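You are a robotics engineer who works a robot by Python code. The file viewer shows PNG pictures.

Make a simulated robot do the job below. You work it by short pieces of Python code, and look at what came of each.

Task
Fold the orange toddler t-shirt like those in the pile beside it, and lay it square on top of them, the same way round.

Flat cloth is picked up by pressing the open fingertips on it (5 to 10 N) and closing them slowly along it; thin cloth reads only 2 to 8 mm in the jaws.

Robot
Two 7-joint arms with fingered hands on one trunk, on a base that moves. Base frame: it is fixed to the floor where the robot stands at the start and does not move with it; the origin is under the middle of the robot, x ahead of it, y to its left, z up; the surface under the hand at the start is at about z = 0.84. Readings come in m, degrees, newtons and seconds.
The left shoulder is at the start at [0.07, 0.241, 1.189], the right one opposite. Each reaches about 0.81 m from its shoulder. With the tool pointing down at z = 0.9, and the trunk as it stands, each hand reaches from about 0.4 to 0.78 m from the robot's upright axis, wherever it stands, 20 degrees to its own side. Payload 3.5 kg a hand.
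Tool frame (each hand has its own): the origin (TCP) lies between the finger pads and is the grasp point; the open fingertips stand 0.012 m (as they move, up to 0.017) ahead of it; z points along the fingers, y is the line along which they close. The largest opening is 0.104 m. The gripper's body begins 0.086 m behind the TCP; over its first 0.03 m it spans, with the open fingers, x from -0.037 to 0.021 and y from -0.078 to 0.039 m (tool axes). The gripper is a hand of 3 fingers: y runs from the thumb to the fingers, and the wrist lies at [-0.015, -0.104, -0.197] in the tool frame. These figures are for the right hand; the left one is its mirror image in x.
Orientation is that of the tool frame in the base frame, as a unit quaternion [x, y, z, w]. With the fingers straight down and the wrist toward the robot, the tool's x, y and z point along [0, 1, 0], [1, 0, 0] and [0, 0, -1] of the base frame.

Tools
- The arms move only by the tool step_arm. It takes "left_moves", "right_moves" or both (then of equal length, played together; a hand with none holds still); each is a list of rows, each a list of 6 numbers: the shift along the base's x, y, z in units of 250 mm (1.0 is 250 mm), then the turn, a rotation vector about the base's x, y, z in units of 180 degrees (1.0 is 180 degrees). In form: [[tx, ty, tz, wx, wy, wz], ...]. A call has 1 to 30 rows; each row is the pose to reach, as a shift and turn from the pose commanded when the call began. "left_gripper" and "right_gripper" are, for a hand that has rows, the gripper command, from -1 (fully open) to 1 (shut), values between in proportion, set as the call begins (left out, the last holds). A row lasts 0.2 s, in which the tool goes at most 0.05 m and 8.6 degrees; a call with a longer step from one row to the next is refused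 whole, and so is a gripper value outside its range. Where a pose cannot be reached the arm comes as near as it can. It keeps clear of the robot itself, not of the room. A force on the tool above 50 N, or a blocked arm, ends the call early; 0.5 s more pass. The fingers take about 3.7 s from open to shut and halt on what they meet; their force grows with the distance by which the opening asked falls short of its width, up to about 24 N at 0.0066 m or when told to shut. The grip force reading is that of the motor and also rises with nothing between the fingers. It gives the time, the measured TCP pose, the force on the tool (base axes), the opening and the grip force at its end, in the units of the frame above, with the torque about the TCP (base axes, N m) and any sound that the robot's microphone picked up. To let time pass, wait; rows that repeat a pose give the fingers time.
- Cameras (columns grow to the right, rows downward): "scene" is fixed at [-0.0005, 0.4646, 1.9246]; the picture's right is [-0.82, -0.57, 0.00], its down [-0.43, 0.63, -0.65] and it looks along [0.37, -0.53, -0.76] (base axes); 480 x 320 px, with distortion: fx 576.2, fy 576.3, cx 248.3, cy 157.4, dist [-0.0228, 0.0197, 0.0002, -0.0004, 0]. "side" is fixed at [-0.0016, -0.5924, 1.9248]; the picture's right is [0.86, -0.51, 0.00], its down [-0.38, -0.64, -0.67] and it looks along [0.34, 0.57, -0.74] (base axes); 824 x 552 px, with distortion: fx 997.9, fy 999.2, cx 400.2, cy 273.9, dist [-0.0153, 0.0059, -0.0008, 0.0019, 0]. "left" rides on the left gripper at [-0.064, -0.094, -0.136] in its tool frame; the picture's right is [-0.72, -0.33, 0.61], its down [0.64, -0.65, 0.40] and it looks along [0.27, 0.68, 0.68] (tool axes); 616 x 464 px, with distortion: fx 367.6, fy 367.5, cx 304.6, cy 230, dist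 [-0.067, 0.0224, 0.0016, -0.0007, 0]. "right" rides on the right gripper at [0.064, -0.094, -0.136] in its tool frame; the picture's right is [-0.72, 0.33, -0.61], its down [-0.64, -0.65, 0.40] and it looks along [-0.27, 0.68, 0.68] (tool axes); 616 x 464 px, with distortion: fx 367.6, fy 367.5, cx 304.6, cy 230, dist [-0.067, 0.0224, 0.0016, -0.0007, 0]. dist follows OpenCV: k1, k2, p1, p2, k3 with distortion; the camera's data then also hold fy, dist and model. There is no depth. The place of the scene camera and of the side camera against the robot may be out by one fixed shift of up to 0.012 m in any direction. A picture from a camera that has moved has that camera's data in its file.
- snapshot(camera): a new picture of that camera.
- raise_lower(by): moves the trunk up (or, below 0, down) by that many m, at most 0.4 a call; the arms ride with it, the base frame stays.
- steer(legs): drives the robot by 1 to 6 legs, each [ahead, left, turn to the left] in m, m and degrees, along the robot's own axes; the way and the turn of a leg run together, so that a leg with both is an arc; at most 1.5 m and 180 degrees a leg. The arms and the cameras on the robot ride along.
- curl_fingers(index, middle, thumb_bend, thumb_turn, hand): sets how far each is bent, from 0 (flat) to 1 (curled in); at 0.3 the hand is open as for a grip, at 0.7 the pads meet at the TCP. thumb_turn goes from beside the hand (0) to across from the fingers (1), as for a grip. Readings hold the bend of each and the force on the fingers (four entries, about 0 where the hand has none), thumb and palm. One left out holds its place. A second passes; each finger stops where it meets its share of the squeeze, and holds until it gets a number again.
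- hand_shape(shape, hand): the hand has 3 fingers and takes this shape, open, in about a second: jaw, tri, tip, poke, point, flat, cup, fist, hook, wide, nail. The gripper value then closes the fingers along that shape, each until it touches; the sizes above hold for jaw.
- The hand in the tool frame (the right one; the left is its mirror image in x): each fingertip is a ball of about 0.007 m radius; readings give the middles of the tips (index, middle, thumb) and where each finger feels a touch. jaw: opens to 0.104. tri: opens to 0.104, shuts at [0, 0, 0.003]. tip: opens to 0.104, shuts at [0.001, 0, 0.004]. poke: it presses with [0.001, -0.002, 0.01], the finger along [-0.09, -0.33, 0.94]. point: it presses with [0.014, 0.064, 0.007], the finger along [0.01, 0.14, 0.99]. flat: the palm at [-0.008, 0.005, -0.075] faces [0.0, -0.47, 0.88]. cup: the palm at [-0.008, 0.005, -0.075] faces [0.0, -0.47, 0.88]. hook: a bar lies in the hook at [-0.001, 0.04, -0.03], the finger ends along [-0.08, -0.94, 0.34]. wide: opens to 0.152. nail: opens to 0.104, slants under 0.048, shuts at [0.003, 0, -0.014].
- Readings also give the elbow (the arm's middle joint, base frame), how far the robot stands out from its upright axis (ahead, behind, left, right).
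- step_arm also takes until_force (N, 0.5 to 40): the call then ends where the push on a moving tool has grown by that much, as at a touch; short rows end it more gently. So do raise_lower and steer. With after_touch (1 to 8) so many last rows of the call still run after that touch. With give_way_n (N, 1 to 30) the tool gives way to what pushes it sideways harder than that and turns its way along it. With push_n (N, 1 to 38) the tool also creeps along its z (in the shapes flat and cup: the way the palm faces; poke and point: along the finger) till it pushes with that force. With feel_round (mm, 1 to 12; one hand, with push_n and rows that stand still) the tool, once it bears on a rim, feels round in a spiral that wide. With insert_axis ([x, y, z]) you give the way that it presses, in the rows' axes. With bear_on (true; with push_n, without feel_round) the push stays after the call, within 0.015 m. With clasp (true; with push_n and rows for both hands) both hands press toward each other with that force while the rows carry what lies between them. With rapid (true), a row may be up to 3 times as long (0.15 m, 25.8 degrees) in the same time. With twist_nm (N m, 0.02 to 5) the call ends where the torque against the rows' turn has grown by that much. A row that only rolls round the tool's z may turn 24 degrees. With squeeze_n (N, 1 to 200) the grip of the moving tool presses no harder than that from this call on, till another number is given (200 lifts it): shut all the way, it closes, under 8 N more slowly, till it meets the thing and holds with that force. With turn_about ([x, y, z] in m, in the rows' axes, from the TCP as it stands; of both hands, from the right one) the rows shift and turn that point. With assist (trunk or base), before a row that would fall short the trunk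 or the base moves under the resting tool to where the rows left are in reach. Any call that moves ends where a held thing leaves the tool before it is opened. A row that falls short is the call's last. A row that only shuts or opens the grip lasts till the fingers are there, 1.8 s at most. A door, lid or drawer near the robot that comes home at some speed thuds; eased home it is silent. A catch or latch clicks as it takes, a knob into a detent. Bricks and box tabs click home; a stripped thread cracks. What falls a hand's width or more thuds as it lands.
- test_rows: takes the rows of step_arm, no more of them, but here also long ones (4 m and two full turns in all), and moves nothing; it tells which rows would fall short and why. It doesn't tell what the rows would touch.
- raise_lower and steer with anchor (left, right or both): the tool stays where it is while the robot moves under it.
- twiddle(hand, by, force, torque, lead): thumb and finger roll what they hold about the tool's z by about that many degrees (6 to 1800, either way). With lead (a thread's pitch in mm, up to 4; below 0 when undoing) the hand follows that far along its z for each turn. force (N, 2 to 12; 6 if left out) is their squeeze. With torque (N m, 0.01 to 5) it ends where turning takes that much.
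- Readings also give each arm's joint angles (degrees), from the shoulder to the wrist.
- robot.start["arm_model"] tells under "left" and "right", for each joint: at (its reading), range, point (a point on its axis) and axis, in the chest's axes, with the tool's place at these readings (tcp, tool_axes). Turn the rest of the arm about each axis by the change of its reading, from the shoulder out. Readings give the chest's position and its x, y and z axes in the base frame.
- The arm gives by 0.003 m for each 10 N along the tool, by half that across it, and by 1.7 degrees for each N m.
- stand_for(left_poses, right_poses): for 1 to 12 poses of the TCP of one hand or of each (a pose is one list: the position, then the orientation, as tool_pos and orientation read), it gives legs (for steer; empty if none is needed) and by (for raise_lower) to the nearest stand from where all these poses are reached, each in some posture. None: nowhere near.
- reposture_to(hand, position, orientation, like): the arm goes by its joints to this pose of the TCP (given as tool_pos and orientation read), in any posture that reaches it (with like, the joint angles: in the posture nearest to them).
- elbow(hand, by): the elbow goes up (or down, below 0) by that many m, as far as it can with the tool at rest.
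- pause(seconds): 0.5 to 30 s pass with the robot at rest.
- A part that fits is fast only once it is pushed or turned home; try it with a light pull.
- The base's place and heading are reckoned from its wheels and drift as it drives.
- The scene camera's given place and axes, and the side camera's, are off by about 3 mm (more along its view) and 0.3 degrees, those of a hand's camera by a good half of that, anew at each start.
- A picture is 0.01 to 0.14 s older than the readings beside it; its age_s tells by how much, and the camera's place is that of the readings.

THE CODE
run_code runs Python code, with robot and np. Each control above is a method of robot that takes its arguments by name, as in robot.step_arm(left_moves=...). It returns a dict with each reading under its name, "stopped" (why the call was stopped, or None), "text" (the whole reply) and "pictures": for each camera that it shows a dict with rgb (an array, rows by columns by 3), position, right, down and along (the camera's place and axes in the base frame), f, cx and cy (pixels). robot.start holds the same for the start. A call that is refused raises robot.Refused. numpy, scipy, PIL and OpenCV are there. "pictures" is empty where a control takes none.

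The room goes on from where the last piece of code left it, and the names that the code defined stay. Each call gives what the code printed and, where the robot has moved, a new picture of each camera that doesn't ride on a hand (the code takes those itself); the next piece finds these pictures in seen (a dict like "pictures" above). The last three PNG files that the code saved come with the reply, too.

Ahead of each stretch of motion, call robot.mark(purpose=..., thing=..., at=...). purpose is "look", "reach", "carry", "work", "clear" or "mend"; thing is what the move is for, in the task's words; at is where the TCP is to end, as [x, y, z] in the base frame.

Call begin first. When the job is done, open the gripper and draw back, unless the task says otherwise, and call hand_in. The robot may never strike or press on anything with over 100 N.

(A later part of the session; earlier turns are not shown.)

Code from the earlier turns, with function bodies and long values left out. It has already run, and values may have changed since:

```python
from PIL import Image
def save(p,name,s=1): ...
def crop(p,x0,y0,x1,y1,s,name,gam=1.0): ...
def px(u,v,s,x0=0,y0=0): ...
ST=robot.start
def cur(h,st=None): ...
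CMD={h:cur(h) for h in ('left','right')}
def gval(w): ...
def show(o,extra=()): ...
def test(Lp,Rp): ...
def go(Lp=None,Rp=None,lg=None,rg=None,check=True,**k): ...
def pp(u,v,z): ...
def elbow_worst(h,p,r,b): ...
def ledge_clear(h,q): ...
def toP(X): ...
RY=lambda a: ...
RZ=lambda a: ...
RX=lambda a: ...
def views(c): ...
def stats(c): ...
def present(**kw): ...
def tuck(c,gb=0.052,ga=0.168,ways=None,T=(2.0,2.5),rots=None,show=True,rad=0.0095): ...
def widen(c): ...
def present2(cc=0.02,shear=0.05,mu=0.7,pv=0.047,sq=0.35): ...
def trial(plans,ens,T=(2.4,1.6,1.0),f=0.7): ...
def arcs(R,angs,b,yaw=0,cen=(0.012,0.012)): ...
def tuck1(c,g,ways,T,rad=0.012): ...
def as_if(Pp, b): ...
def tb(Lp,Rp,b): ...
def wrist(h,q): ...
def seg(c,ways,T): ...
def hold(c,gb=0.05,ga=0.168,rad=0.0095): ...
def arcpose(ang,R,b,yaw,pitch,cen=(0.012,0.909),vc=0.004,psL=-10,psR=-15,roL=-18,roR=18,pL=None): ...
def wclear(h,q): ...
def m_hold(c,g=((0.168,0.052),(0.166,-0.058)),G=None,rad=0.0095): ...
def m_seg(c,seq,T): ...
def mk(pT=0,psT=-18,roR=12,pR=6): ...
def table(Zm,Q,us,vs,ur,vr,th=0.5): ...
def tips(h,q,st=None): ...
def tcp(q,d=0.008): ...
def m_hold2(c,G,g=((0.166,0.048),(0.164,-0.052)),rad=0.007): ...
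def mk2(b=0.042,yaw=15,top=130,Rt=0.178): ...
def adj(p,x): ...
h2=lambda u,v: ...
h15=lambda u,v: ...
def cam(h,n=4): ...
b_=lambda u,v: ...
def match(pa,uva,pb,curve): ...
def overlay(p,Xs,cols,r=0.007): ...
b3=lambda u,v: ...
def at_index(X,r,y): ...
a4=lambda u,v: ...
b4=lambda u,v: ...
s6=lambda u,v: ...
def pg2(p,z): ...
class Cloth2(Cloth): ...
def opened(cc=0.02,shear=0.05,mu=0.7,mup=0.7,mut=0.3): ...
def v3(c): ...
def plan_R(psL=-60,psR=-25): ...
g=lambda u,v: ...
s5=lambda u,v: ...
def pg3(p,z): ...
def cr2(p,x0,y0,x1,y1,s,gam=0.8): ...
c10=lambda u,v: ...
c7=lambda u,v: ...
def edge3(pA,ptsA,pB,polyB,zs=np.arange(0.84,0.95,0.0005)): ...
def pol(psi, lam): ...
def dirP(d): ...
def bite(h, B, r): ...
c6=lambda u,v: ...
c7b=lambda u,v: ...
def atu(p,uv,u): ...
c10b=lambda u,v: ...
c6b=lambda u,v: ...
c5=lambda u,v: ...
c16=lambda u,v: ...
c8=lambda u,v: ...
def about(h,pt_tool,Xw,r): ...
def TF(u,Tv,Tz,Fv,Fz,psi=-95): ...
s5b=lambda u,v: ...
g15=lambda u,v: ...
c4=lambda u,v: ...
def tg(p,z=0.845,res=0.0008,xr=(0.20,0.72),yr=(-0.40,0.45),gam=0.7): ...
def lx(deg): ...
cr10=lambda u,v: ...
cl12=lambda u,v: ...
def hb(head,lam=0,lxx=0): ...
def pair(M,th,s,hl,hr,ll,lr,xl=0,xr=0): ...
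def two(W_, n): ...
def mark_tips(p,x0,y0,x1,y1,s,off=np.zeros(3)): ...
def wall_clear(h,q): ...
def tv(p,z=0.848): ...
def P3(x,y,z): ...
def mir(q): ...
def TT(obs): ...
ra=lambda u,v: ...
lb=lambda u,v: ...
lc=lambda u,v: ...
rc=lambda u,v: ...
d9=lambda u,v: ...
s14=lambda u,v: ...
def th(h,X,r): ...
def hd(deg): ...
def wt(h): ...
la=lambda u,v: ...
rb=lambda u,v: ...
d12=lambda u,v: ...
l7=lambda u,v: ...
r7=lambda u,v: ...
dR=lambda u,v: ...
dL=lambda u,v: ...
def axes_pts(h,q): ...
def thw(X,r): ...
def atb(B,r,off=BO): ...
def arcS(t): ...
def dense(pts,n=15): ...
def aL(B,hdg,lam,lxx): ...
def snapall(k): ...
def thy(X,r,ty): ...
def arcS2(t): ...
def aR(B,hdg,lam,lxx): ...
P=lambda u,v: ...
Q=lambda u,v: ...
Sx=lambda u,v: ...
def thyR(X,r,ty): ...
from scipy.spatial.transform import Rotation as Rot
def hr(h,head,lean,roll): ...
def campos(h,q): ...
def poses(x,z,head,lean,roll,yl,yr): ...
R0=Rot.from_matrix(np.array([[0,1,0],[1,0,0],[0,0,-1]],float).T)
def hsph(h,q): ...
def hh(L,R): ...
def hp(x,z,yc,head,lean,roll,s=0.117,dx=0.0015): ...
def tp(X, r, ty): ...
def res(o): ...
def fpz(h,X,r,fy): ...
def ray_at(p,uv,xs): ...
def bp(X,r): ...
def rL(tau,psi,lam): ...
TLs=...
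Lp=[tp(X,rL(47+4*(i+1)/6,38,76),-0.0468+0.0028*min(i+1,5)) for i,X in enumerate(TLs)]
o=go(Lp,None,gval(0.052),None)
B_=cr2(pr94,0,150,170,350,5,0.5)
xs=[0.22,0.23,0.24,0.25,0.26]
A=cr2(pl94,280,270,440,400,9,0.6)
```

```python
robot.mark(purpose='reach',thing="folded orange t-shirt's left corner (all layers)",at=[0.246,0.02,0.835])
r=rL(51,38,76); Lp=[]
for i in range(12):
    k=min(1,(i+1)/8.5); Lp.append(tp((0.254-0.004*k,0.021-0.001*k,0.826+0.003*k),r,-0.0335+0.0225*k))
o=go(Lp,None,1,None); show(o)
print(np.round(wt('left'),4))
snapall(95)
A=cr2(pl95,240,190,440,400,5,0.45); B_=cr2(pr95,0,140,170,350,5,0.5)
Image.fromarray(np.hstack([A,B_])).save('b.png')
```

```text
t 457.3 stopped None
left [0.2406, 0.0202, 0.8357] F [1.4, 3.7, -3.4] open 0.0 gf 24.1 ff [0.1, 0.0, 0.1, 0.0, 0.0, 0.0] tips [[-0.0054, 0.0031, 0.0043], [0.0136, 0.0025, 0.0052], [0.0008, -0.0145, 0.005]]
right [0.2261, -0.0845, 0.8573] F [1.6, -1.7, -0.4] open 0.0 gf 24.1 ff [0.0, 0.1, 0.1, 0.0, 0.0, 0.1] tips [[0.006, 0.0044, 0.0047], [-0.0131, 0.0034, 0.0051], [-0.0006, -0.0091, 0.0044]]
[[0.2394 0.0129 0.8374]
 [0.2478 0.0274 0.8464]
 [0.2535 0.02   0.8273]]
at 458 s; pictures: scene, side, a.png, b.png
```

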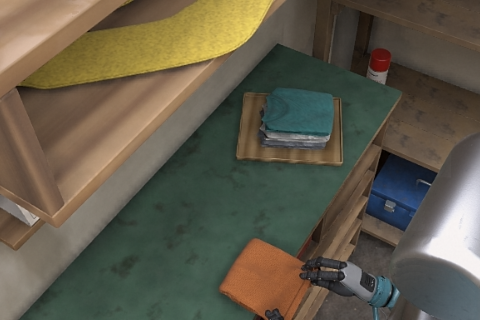

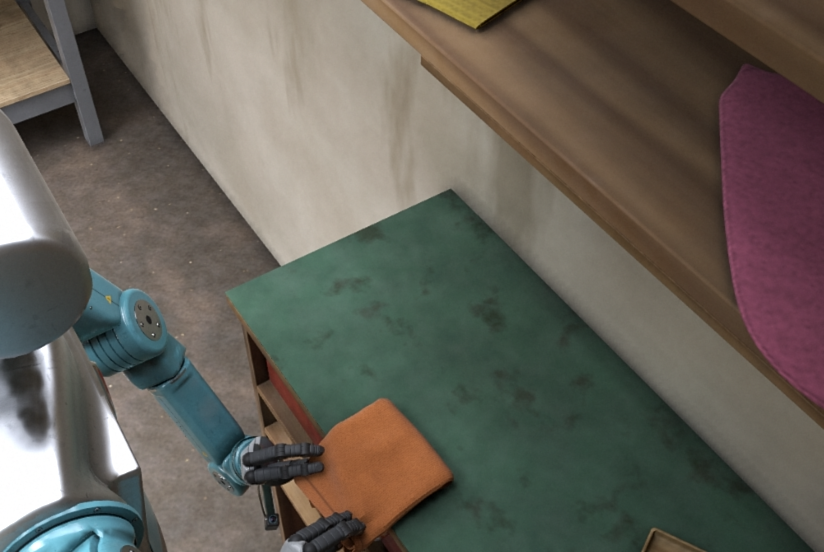

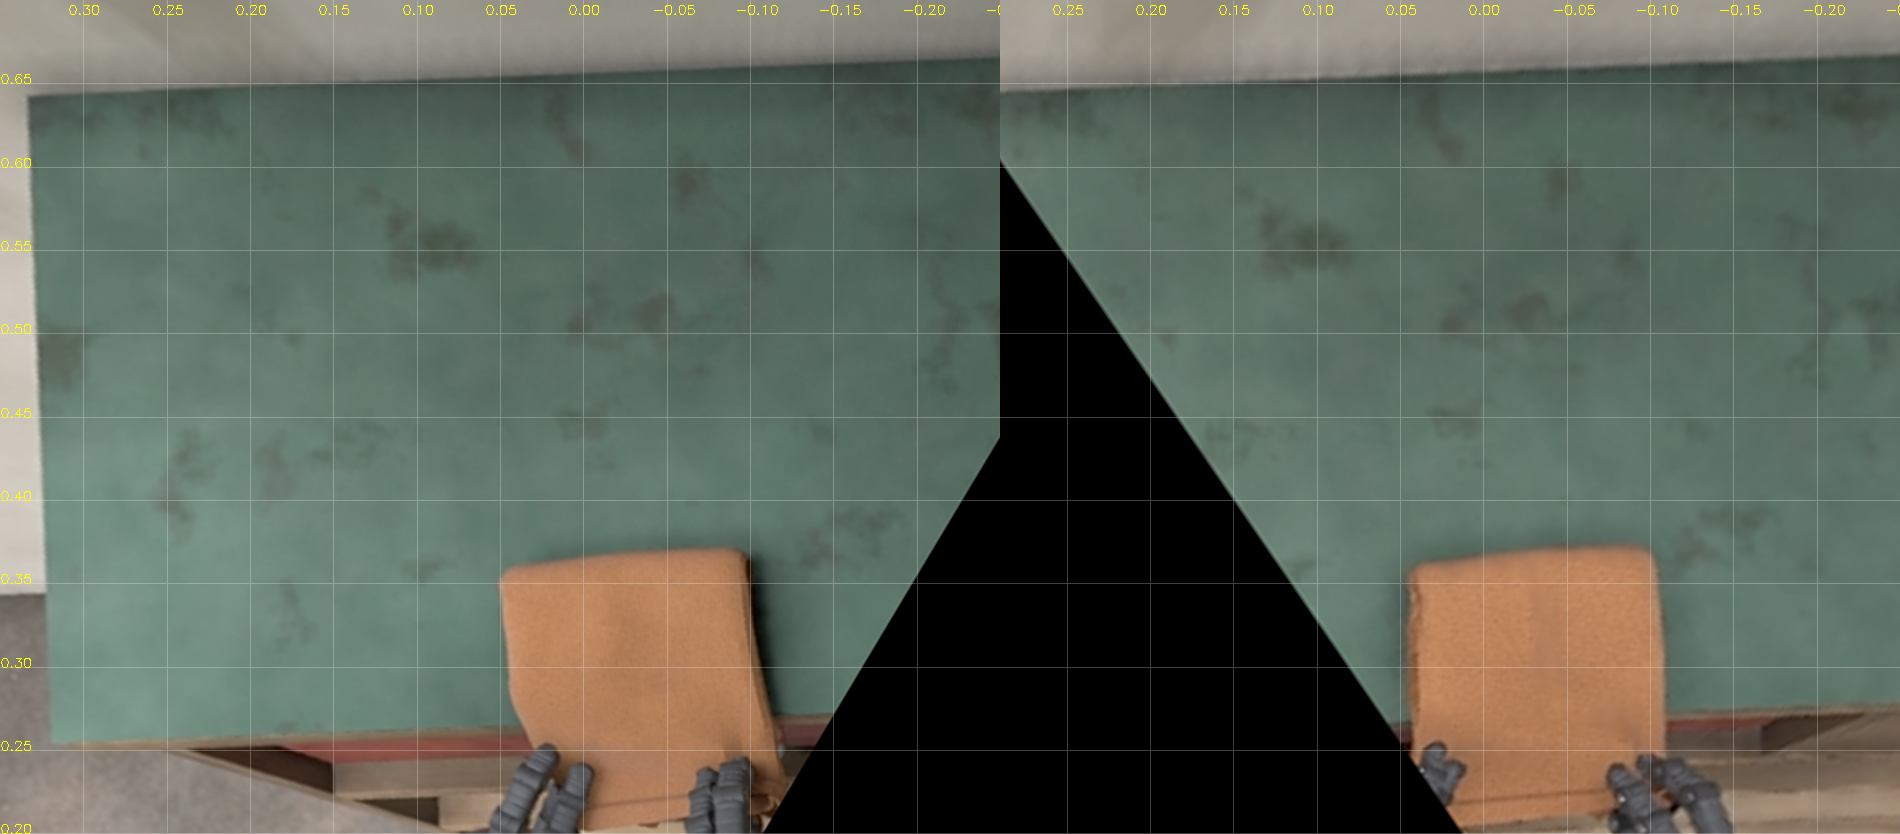

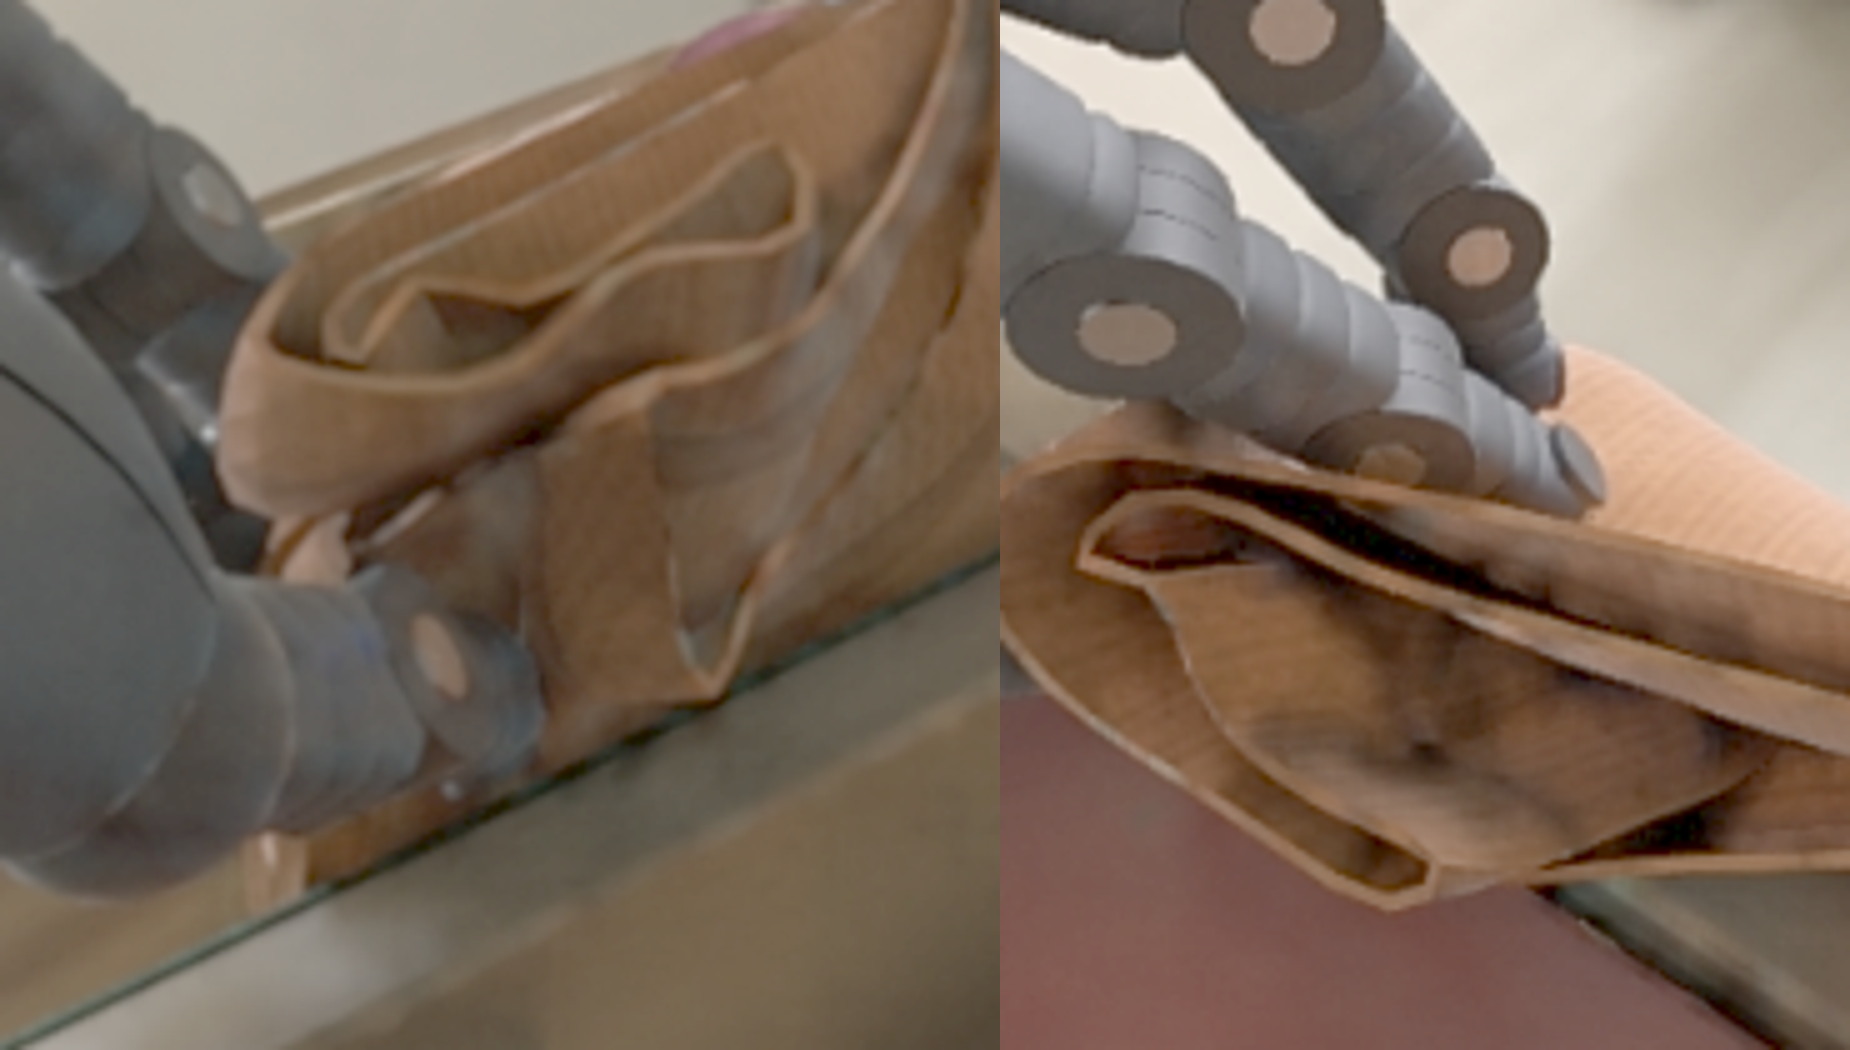

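```python
CMD['left']=cur('left'); CMD['right']=cur('right')
Rz=lambda d: Rot.from_euler('z',d,degrees=True); Ry=lambda d: Rot.from_euler('y',d,degrees=True); Rx=lambda d: Rot.from_euler('x',d,degrees=True)
OBL=np.array([0.002,-0.006,0.005]); OBR=np.array([-0.002,-0.003,0.0045])
BL=CMD['left'][0]+CMD['left'][1].apply(OBL); BR=CMD['right'][0]+CMD['right'][1].apply(OBR); print(BL,BR,np.linalg.norm(BL-BR))
QL=Rz(-5)*CMD['left'][1]; QR=Rz(-5)*CMD['right'][1]
def elev(Q):
    y=Q.apply([0,1,0]); return np.degrees(np.arctan2(y[0],y[2]))
eL0,eR0=elev(QL),elev(QR); print(eL0,eR0)
def hL(X,H,e,roll=0,yaw=0):
    r=Rz(H)*Rz(yaw)*Rx(-roll)*Ry(e-eL0)*QL; return (np.asarray(X)-r.apply(OBL),r)
def hR(X,H,e,roll=0,yaw=0):
    r=Rz(H)*Rz(yaw)*Rx(roll)*Ry(e-eR0)*QR; return (np.asarray(X)-r.apply(OBR),r)
for e in (70,90,110,130):
    L=hL(pp(0.087,0.057,0.925),29.7,e); R=hR(pp(0.112,-0.046,0.925),29.7,e)
    print(e,'L y',np.round((Rz(-29.7)*L[1]).apply([0,1,0]),2),'z',np.round((Rz(-29.7)*L[1]).apply([0,0,1]),2),'R y',np.round((Rz(-29.7)*R[1]).apply([0,1,0]),2),'z',np.round((Rz(-29.7)*R[1]).apply([0,0,1]),2))
    print('   wrists',np.round(wrist('left',L),3),np.round(wrist('right',R),3),'wclear',round(wclear('left',L),3),round(wclear('right',R),3),'ledge',round(ledge_clear('left',L),3),round(ledge_clear('right',R),3),'hh',round(hh(L,R),3))
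# upper shelf edge
print(wclear('right',(P3(0.55,-0.45,1.2),R0)),ledge_clear('right',(P3(0.45,-0.45,1.3),R0)))
```

```text
[0.2485 0.0197 0.8343] [ 0.2301 -0.0853  0.8532] 0.10821148308277716
-40.51709598687119 14.515357446351926
70 L y [ 0.94 -0.09  0.34] z [ 0.2  -0.65 -0.73] R y [0.94 0.06 0.34] z [ 0.32  0.22 -0.92]
   wrists [ 0.269 -0.312  1.031] [ 0.422 -0.589  1.074] wclear 0.331 0.185 ledge 0.175 0.108 hh 0.067
90 L y [ 1.   -0.09 -0.  ] z [-0.06 -0.65 -0.75] R y [1.   0.06 0.  ] z [-0.01  0.22 -0.98]
   wrists [ 0.307 -0.29   1.069] [ 0.474 -0.559  1.119] wclear 0.281 0.118 ledge 0.158 0.083 hh 0.066
110 L y [ 0.94 -0.09 -0.34] z [-0.31 -0.65 -0.69] R y [ 0.94  0.06 -0.34] z [-0.35  0.22 -0.91]
   wrists [ 0.354 -0.263  1.089] [ 0.537 -0.523  1.14 ] wclear 0.229 0.05 ledge 0.152 0.08 hh 0.067
130 L y [ 0.76 -0.09 -0.64] z [-0.53 -0.65 -0.54] R y [ 0.76  0.06 -0.64] z [-0.64  0.22 -0.74]
   wrists [ 0.404 -0.235  1.089] [ 0.602 -0.486  1.136] wclear 0.18 0.017 ledge 0.153 0.108 hh 0.067
0.13692499999999996 0.08126000000000011
at 458 s; pictures: none, as the robot has not moved
```

```python
C_=P3(0.36,-0.03,0); av=P3(0.996,0.087,0); lv=P3(-0.087,0.996,0)
def lw(aL_,zL,eL,aR_,zR,eR): return (hL(C_+av*aL_+lv*0.060+P3(0,0,zL),5,eL),hR(C_+av*aR_-lv*0.0443+P3(0,0,zR),5,eR))
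LW=[lw(-0.111,0.851,-18,-0.132,0.868,20),lw(-0.105,0.877,8,-0.124,0.893,30),lw(-0.088,0.908,33,-0.104,0.928,45),lw(-0.062,0.935,57,-0.072,0.96,62),lw(-0.035,0.957,76,-0.038,0.983,77),lw(-0.018,0.99,86,-0.018,1.015,86),lw(-0.012,1.045,90,-0.012,1.07,90)]
Lp,Rp=two(LW,28)
def steps(P,a):
    P=[a]+P; return round(max(np.linalg.norm(P[i+1][0]-P[i][0]) for i in range(len(P)-1)),3),round(max(np.degrees((P[i+1][1]*P[i][1].inv()).magnitude()) for i in range(len(P)-1)),1)
print(steps(Lp,CMD['left']),steps(Rp,CMD['right']),round(min(hh(l,r) for l,r in zip(Lp,Rp)),3))
print(res(test(Lp,Rp)))
print([round(wclear('left',q),2) for q in Lp[-3:]],[round(ledge_clear('right',q),2) for q in Rp[-3:]])
```

```text
(np.float64(0.017), np.float64(6.1)) (np.float64(0.017), np.float64(4.5)) 0.067
['ok', 'row 14, 15, 16, 17, 18, 19, 20, 21, 22, 23, 24, 25, 26, 27, 28 (row 14: joint 4 at its end']
[np.float64(0.31), np.float64(0.31), np.float64(0.31)] [0.16, 0.16, 0.16]
at 458 s; pictures: scene, side
```

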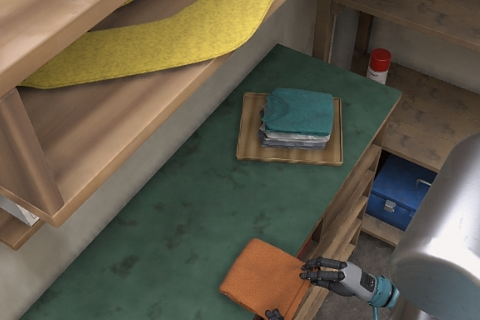

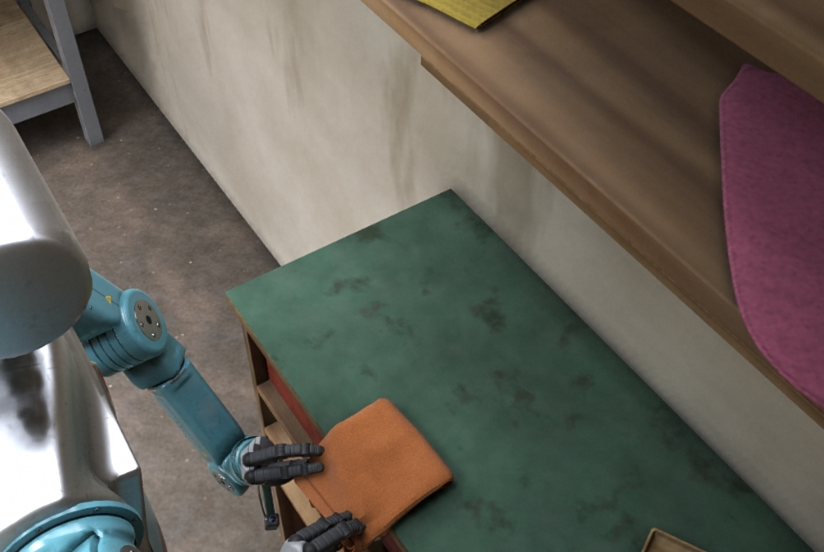

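```python
LWl=[CMD['left']]+[w[0] for w in LW]; LWr=[CMD['right']]+[w[1] for w in LW]
for b in [(-0.17,0.03,0),(-0.20,0.03,0),(-0.17,-0.04,0),(-0.20,-0.04,0),(-0.17,-0.10,0),(-0.20,-0.10,0),(-0.22,-0.10,0),(-0.20,-0.16,0),(-0.23,-0.16,0)]:
    print(b,res(tb(LWl,LWr,b)))
def pw(uR,zR,uL,zL,eL,eR,H=29.7,vc=0.004): return (hL(pp(uL,vc+0.053,zL),H,eL),hR(pp(uR,vc-0.051,zR),H,eR))
PW=[pw(-0.03,1.065,-0.03,1.04,90,88),pw(0.0,1.035,-0.005,1.01,95,90),pw(0.045,1.01,0.032,0.99,105,93),pw(0.08,0.975,0.06,0.96,118,96),pw(0.102,0.945,0.078,0.937,128,98),pw(0.112,0.928,0.087,0.926,135,100)]
for b in [(-0.025,-0.155,0),(-0.08,-0.155,0),(-0.08,-0.2,0),(-0.12,-0.2,0),(-0.12,-0.25,0),(-0.10,-0.2,8)]:
    print(b,[np.round(elbow_worst('right',w[1][0],w[1][1],(*b,0)),2).tolist() for w in (PW[0],PW[2],PW[-1])])
print([round(wclear('right',w[1]),3) for w in PW],[round(ledge_clear('right',w[1]),3) for w in PW],[round(ledge_clear('left',w[0]),3) for w in PW],[round(hh(*w),3) for w in PW])
```

```text
(-0.17, 0.03, 0) ['row 1 (row 1: joint 6 at its end (1 is at the shoulder); short by 0.026 m and 0.0 degrees;', 'ok']
(-0.2, 0.03, 0) ['row 1, 2 (row 1: joint 6 at its end (1 is at the shoulder); short by 0.057 m and 0.0 degre', 'ok']
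(-0.17, -0.04, 0) ['row 1 (row 1: joint 5, 6 at its end (1 is at the shoulder); short by 0.024 m and 0.0 degre', 'ok']
(-0.2, -0.04, 0) ['row 1 (row 1: joint 5, 6 at its end (1 is at the shoulder); short by 0.057 m and 0.0 degre', 'ok']
(-0.17, -0.1, 0) ['row 1 (row 1: joint 5, 6 at its end (1 is at the shoulder); short by 0.044 m and 0.0 degre', 'ok']
(-0.2, -0.1, 0) ['row 1 (row 1: joint 5, 6 at its end (1 is at the shoulder); short by 0.068 m and 0.0 degre', 'ok']
(-0.22, -0.1, 0) ['row 1, 2 (row 1: joint 5, 6 at its end (1 is at the shoulder); short by 0.1 m and 0.0 degr', 'ok']
(-0.2, -0.16, 0) ['row 1, 2 (row 1: joint 5, 6 at its end (1 is at the shoulder); short by 0.112 m and 0.0 de', 'ok']
(-0.23, -0.16, 0) ['row 1, 2, 8 (row 1: joint 5, 6 at its end (1 is at the shoulder); short by 0.143 m and 0.0', 'ok']
Traceback (most recent call last):
  File "code305", line 7, in <module>
    print(b,[np.round(elbow_worst('right',w[1][0],w[1][1],(*b,0)),2).tolist() for w in (PW[0],PW[2],PW[-1])])
             ~~~~~~~~^^^^^^^^^^^^^^^^^^^^^^^^^^^^^^^^^^^^^^^^^^^^^^^
ValueError: setting an array element with a sequence. The requested array has an inhomogeneous shape after 1 dimensions. The detected shape was (2,) + inhomogeneous part.
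at 458 s; pictures: scene, side
```

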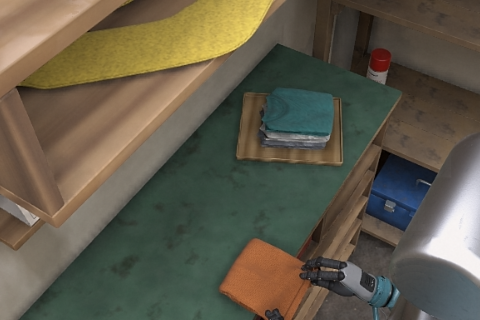

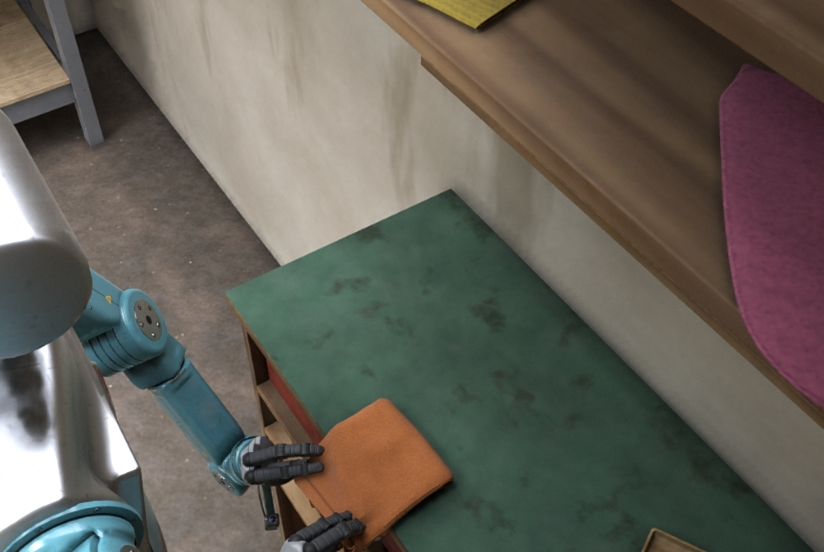

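```python
robot.mark(purpose='carry',thing="folded orange t-shirt, to the top of the pile",at=[0.52,-0.44,0.93])
Lp,Rp=two(LW[:3],12)
print(steps(Lp,CMD['left']),steps(Rp,CMD['right']))
o=go(Lp,Rp); show(o); print(o['left_joint angles'],o['right_joint angles'])
snapall(96)
for w in (PW[0],PW[2],PW[-1]):
    print(elbow_worst('right',w[1][0],w[1][1],(-0.08,-0.155,0,0)))
print([round(wclear('right',w[1]),3) for w in PW],[round(ledge_clear('right',w[1]),3) for w in PW],[round(ledge_clear('left',w[0]),3) for w in PW],[round(hh(*w),3) for w in PW])
```

```text
(np.float64(0.01), np.float64(7.3)) (np.float64(0.01), np.float64(4.0))
right hand would fall short: row 12 (row 12: joint 4 at its end (1 is at the shoulder); short by 0.006 m and 2.0 degrees; the last pose is in reach with the trunk moved by 0.05 m; with assist the robot looks for a place from which the rows are in reach)
left fingertips at the last pose, as now bent (base frame): [[0.267, 0.016, 0.918], [0.278, 0.031, 0.912], [0.262, 0.022, 0.902]]
right fingertips at the last pose, as now bent (base frame): [[0.262, -0.075, 0.934], [0.268, -0.094, 0.93], [0.254, -0.082, 0.923]]
Traceback (most recent call last):
  File "code306", line 4, in <module>
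    o=go(Lp,Rp); show(o); print(o['left_joint angles'],o['right_joint angles'])
  File "code11", line 30, in go
    if not ok(o): print(o['text']); raise RuntimeError('short')
                                    ^^^^^^^^^^^^^^^^^^^^^^^^^^^
RuntimeError: short
at 458 s; pictures: scene, side
```

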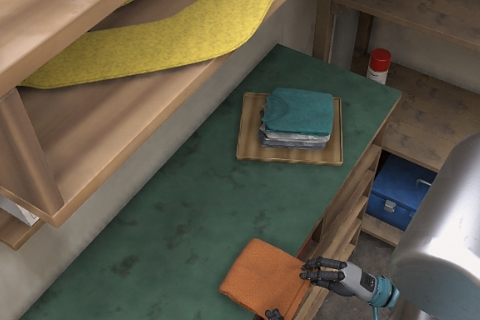

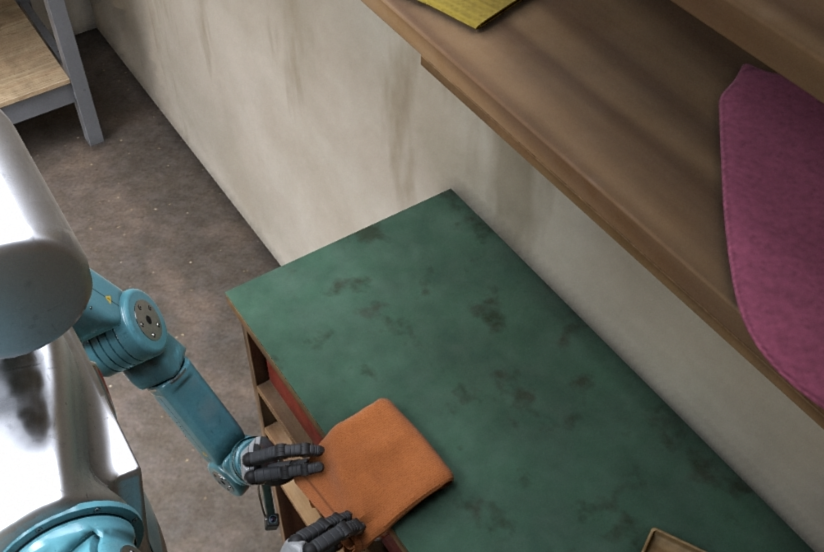

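```python
mid=lw(-0.098,0.892,20,-0.116,0.909,36)
Lp,Rp=two(LW[:2]+[mid],10)
print(steps(Lp,CMD['left']),steps(Rp,CMD['right']))
o=go(Lp,Rp); show(o); print(o['left_joint angles'],o['right_joint angles'])
snapall(96)
for w in (PW[0],PW[2],PW[-1]):
    print(elbow_worst('right',w[1][0],w[1][1],(-0.08,-0.155,0,0)))
print([round(wclear('right',w[1]),3) for w in PW],[round(ledge_clear('right',w[1]),3) for w in PW],[round(ledge_clear('left',w[0]),3) for w in PW],[round(hh(*w),3) for w in PW])
```

```text
(np.float64(0.009), np.float64(7.2)) (np.float64(0.009), np.float64(2.8))
t 460.0 stopped None
left [0.2543, 0.022, 0.8992] F [-0.3, 1.3, -2.8] open 0.0 gf 23.2 ff [0.0, 0.0, 0.1, 0.0, 0.0, 0.1] tips [[-0.006, 0.0025, 0.0033], [0.0136, 0.0025, 0.0052], [0.0022, -0.015, 0.0044]]
right [0.2458, -0.0833, 0.9138] F [0.5, -1.1, -0.9] open 0.0 gf 23.7 ff [0.0, 0.1, 0.0, 0.1, 0.0, 0.1] tips [[0.006, 0.0044, 0.0047], [-0.0135, 0.0023, 0.0045], [-0.0006, -0.0091, 0.0044]]
[40.6, 34.4, -103.6, 112.8, -91.0, -70.7, 124.6] [37.4, 53.8, -100.1, 137.6, -71.7, -75.9, 103.5]
(array([ 0.0751, -0.6859,  1.2056]), np.float64(0.4330092117233921))
(array([ 0.1529, -0.6509,  1.197 ]), np.float64(0.4766209165987369))
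(array([ 0.2293, -0.5796,  1.1648]), np.float64(0.5386754414753266))
[np.float64(0.245), np.float64(0.212), np.float64(0.163), np.float64(0.122), np.float64(0.096), np.float64(0.083)] [0.116, 0.09, 0.055, 0.048, 0.062, 0.072] [0.191, 0.176, 0.148, 0.143, 0.146, 0.156] [np.float64(0.068), np.float64(0.069), np.float64(0.069), np.float64(0.07), np.float64(0.07), np.float64(0.07)]
at 460 s; pictures: scene, side, b.png, a.png
```

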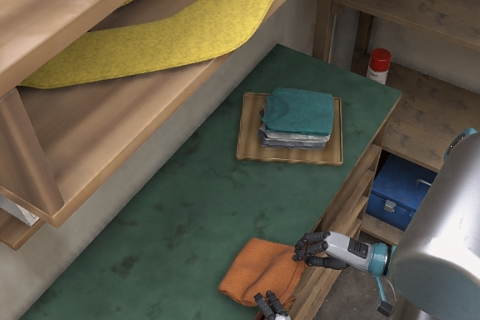

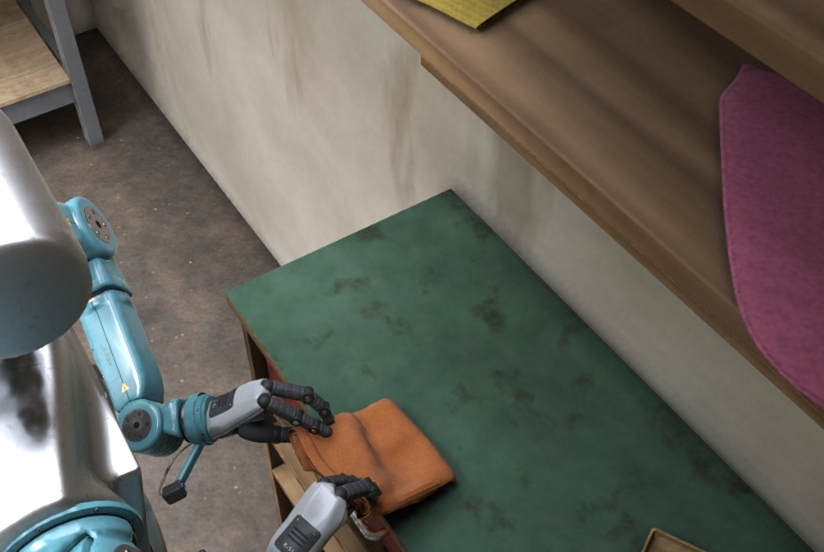

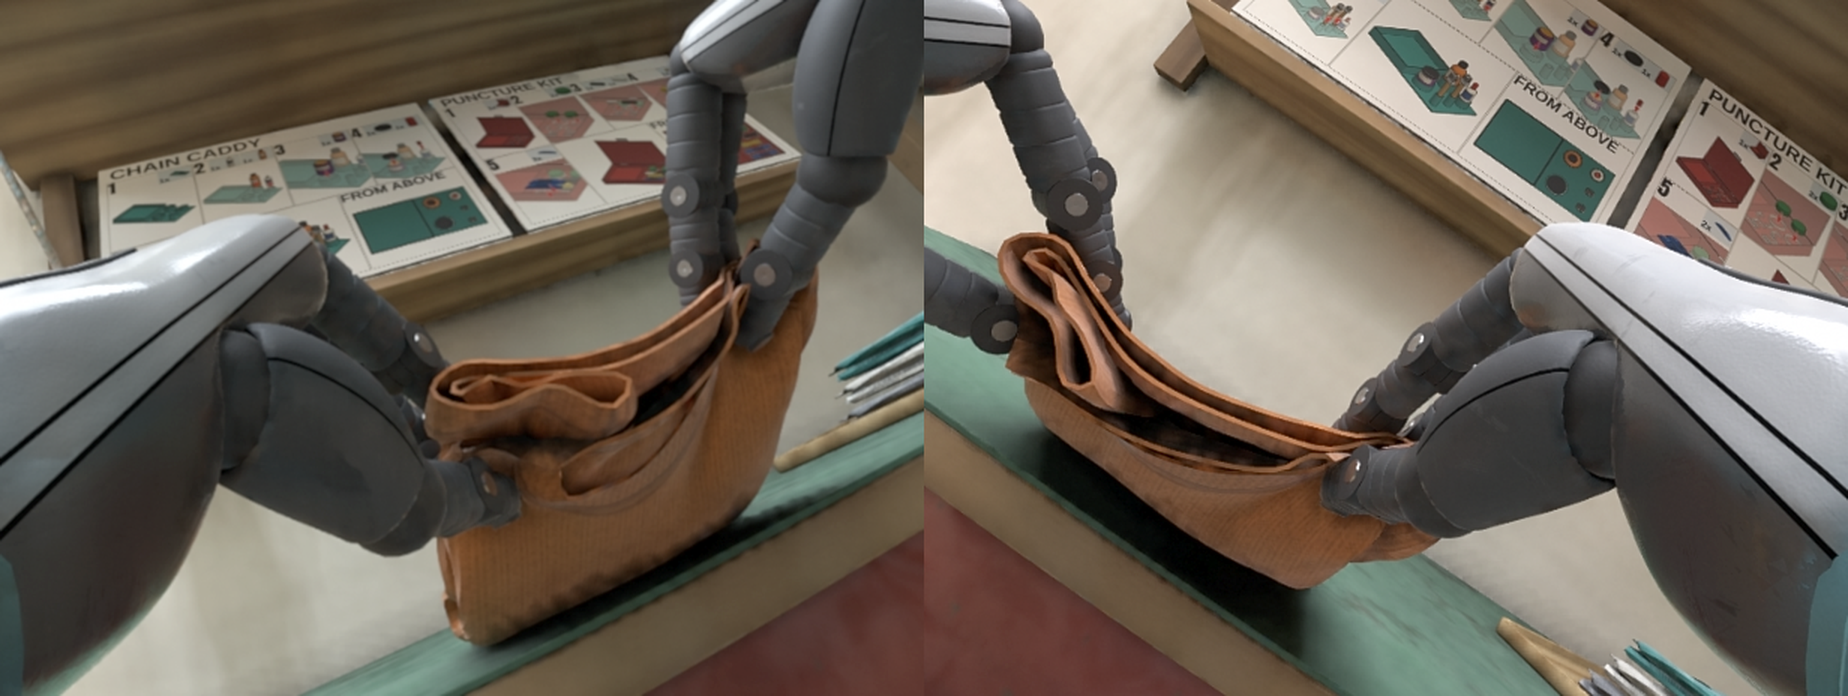

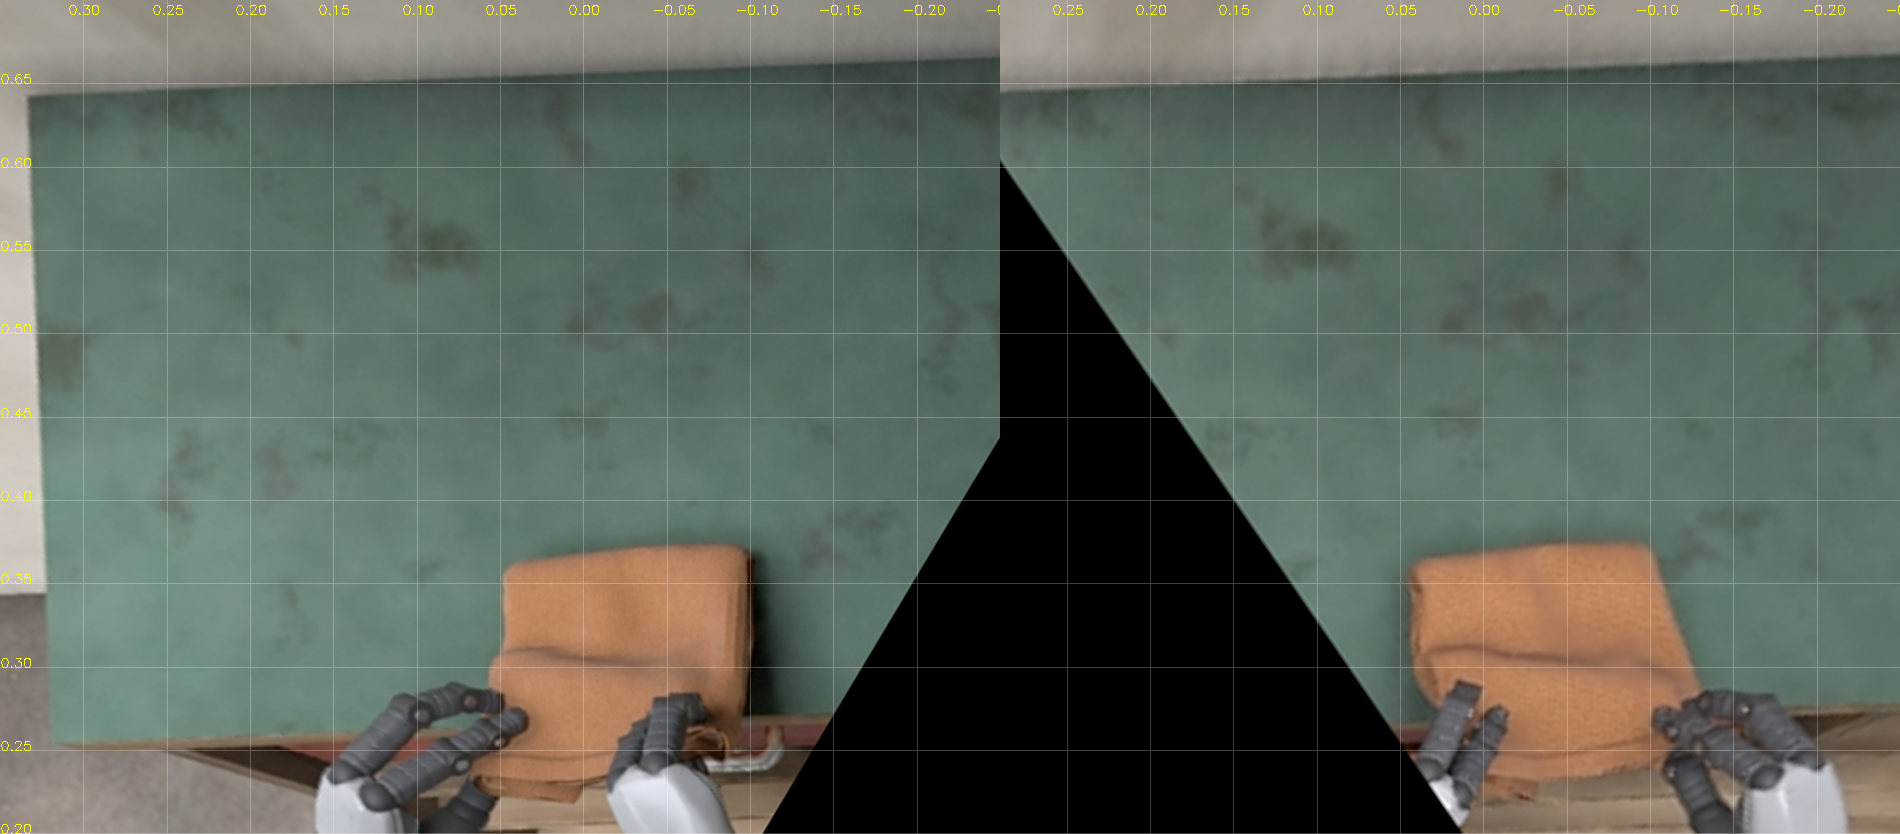

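```python
import inspect
print(ST['text'])
for L,R in LW: print(np.round(L[0],3),np.round(R[0],3))
for L,R in PW: print(np.round(L[0],3),np.round(R[0],3), np.round(toP(L[0]),3), np.round(toP(R[0]),3))
print(OBL,OBR,eL0,eR0)
snapall(97)
save(D97['rgb'],'c.png',1.5)
```

```text
clock: 460.0
left_tool_pos: [0.2543, 0.022, 0.8992]
left_orientation: [0.698, 0.412, 0.209, 0.547]
left_contact_force: [-0.3, 1.3, -2.8]
left_moment: [-0.26, -0.3, -0.22]
left_opening: 0.0
left_gripper_force: 23.2
left_shape: jaw
left_bend: [0.7, 0.71, 0.67, 1.0]
left_finger forces: [0.0, 0.0, 0.1, 0.0, 0.0, 0.1]
left_fingertips: [[-0.006, 0.0025, 0.0033], [0.0136, 0.0025, 0.0052], [0.0022, -0.015, 0.0044]]
left_joint angles: [40.6, 34.4, -103.6, 112.8, -91.0, -70.7, 124.6]
left_elbow: [0.092, 0.418, 0.962]
right_tool_pos: [0.2458, -0.0833, 0.9138]
right_orientation: [0.544, 0.706, 0.386, 0.239]
right_contact_force: [0.5, -1.1, -0.9]
right_moment: [0.01, -0.08, 0.17]
right_opening: 0.0
right_gripper_force: 23.7
right_shape: jaw
right_bend: [0.7, 0.7, 0.7, 1.0]
right_finger forces: [0.0, 0.1, 0.0, 0.1, 0.0, 0.1]
right_fingertips: [[0.006, 0.0044, 0.0047], [-0.0135, 0.0023, 0.0045], [-0.0006, -0.0091, 0.0044]]
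right_joint angles: [37.4, 53.8, -100.1, 137.6, -71.7, -75.9, 103.5]
right_elbow: [0.042, -0.437, 1.011]
left joints allow a turn about the tool's z of: [200.0, -40.0]
right joints allow a turn about the tool's z of: [20.0, -220.0]
trunk travel left (down, up): [-0.286, 0.468]
robot x, y, heading: [-0.1188, 0.0322, -0.4]
stands out: [0.4, 0.24, 0.45, 0.53]
chest position: [-0.0678, 0.0312, 1.1917]
chest axes: [[0.9902, -0.0084, -0.1391], [0.0085, 1.0, 0.0001], [0.139, -0.0012, 0.9903]]
[0.237 0.021 0.855] [ 0.229 -0.085  0.872]
[0.246 0.021 0.884] [ 0.238 -0.084  0.898]
[0.266 0.023 0.916] [ 0.259 -0.082  0.933]
[0.295 0.026 0.943] [ 0.292 -0.079  0.966]
[0.325 0.028 0.963] [ 0.328 -0.076  0.988]
[0.342 0.03  0.995] [ 0.348 -0.074  1.02 ]
[0.349 0.03  1.05 ] [ 0.355 -0.074  1.075]
[ 0.358 -0.433  1.045] [ 0.407 -0.525  1.07 ] [-0.024  0.058  1.045] [-0.027 -0.046  1.07 ]
[ 0.381 -0.421  1.015] [ 0.433 -0.51   1.04 ] [0.002 0.058 1.014] [ 0.003 -0.046  1.04 ]
[ 0.413 -0.402  0.993] [ 0.473 -0.488  1.015] [0.039 0.058 0.993] [ 0.048 -0.046  1.015]
[ 0.438 -0.388  0.962] [ 0.503 -0.471  0.979] [0.068 0.058 0.962] [ 0.083 -0.046  0.98 ]
[ 0.454 -0.379  0.937] [ 0.522 -0.46   0.949] [0.086 0.058 0.937] [ 0.106 -0.046  0.949]
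[ 0.462 -0.374  0.925] [ 0.531 -0.454  0.932] [0.095 0.058 0.925] [ 0.116 -0.046  0.932]
[ 0.002 -0.006  0.005] [-0.002  -0.003   0.0045] -40.51709598687119 14.515357446351926
at 460 s; pictures: b.png, a.png, c.png
```

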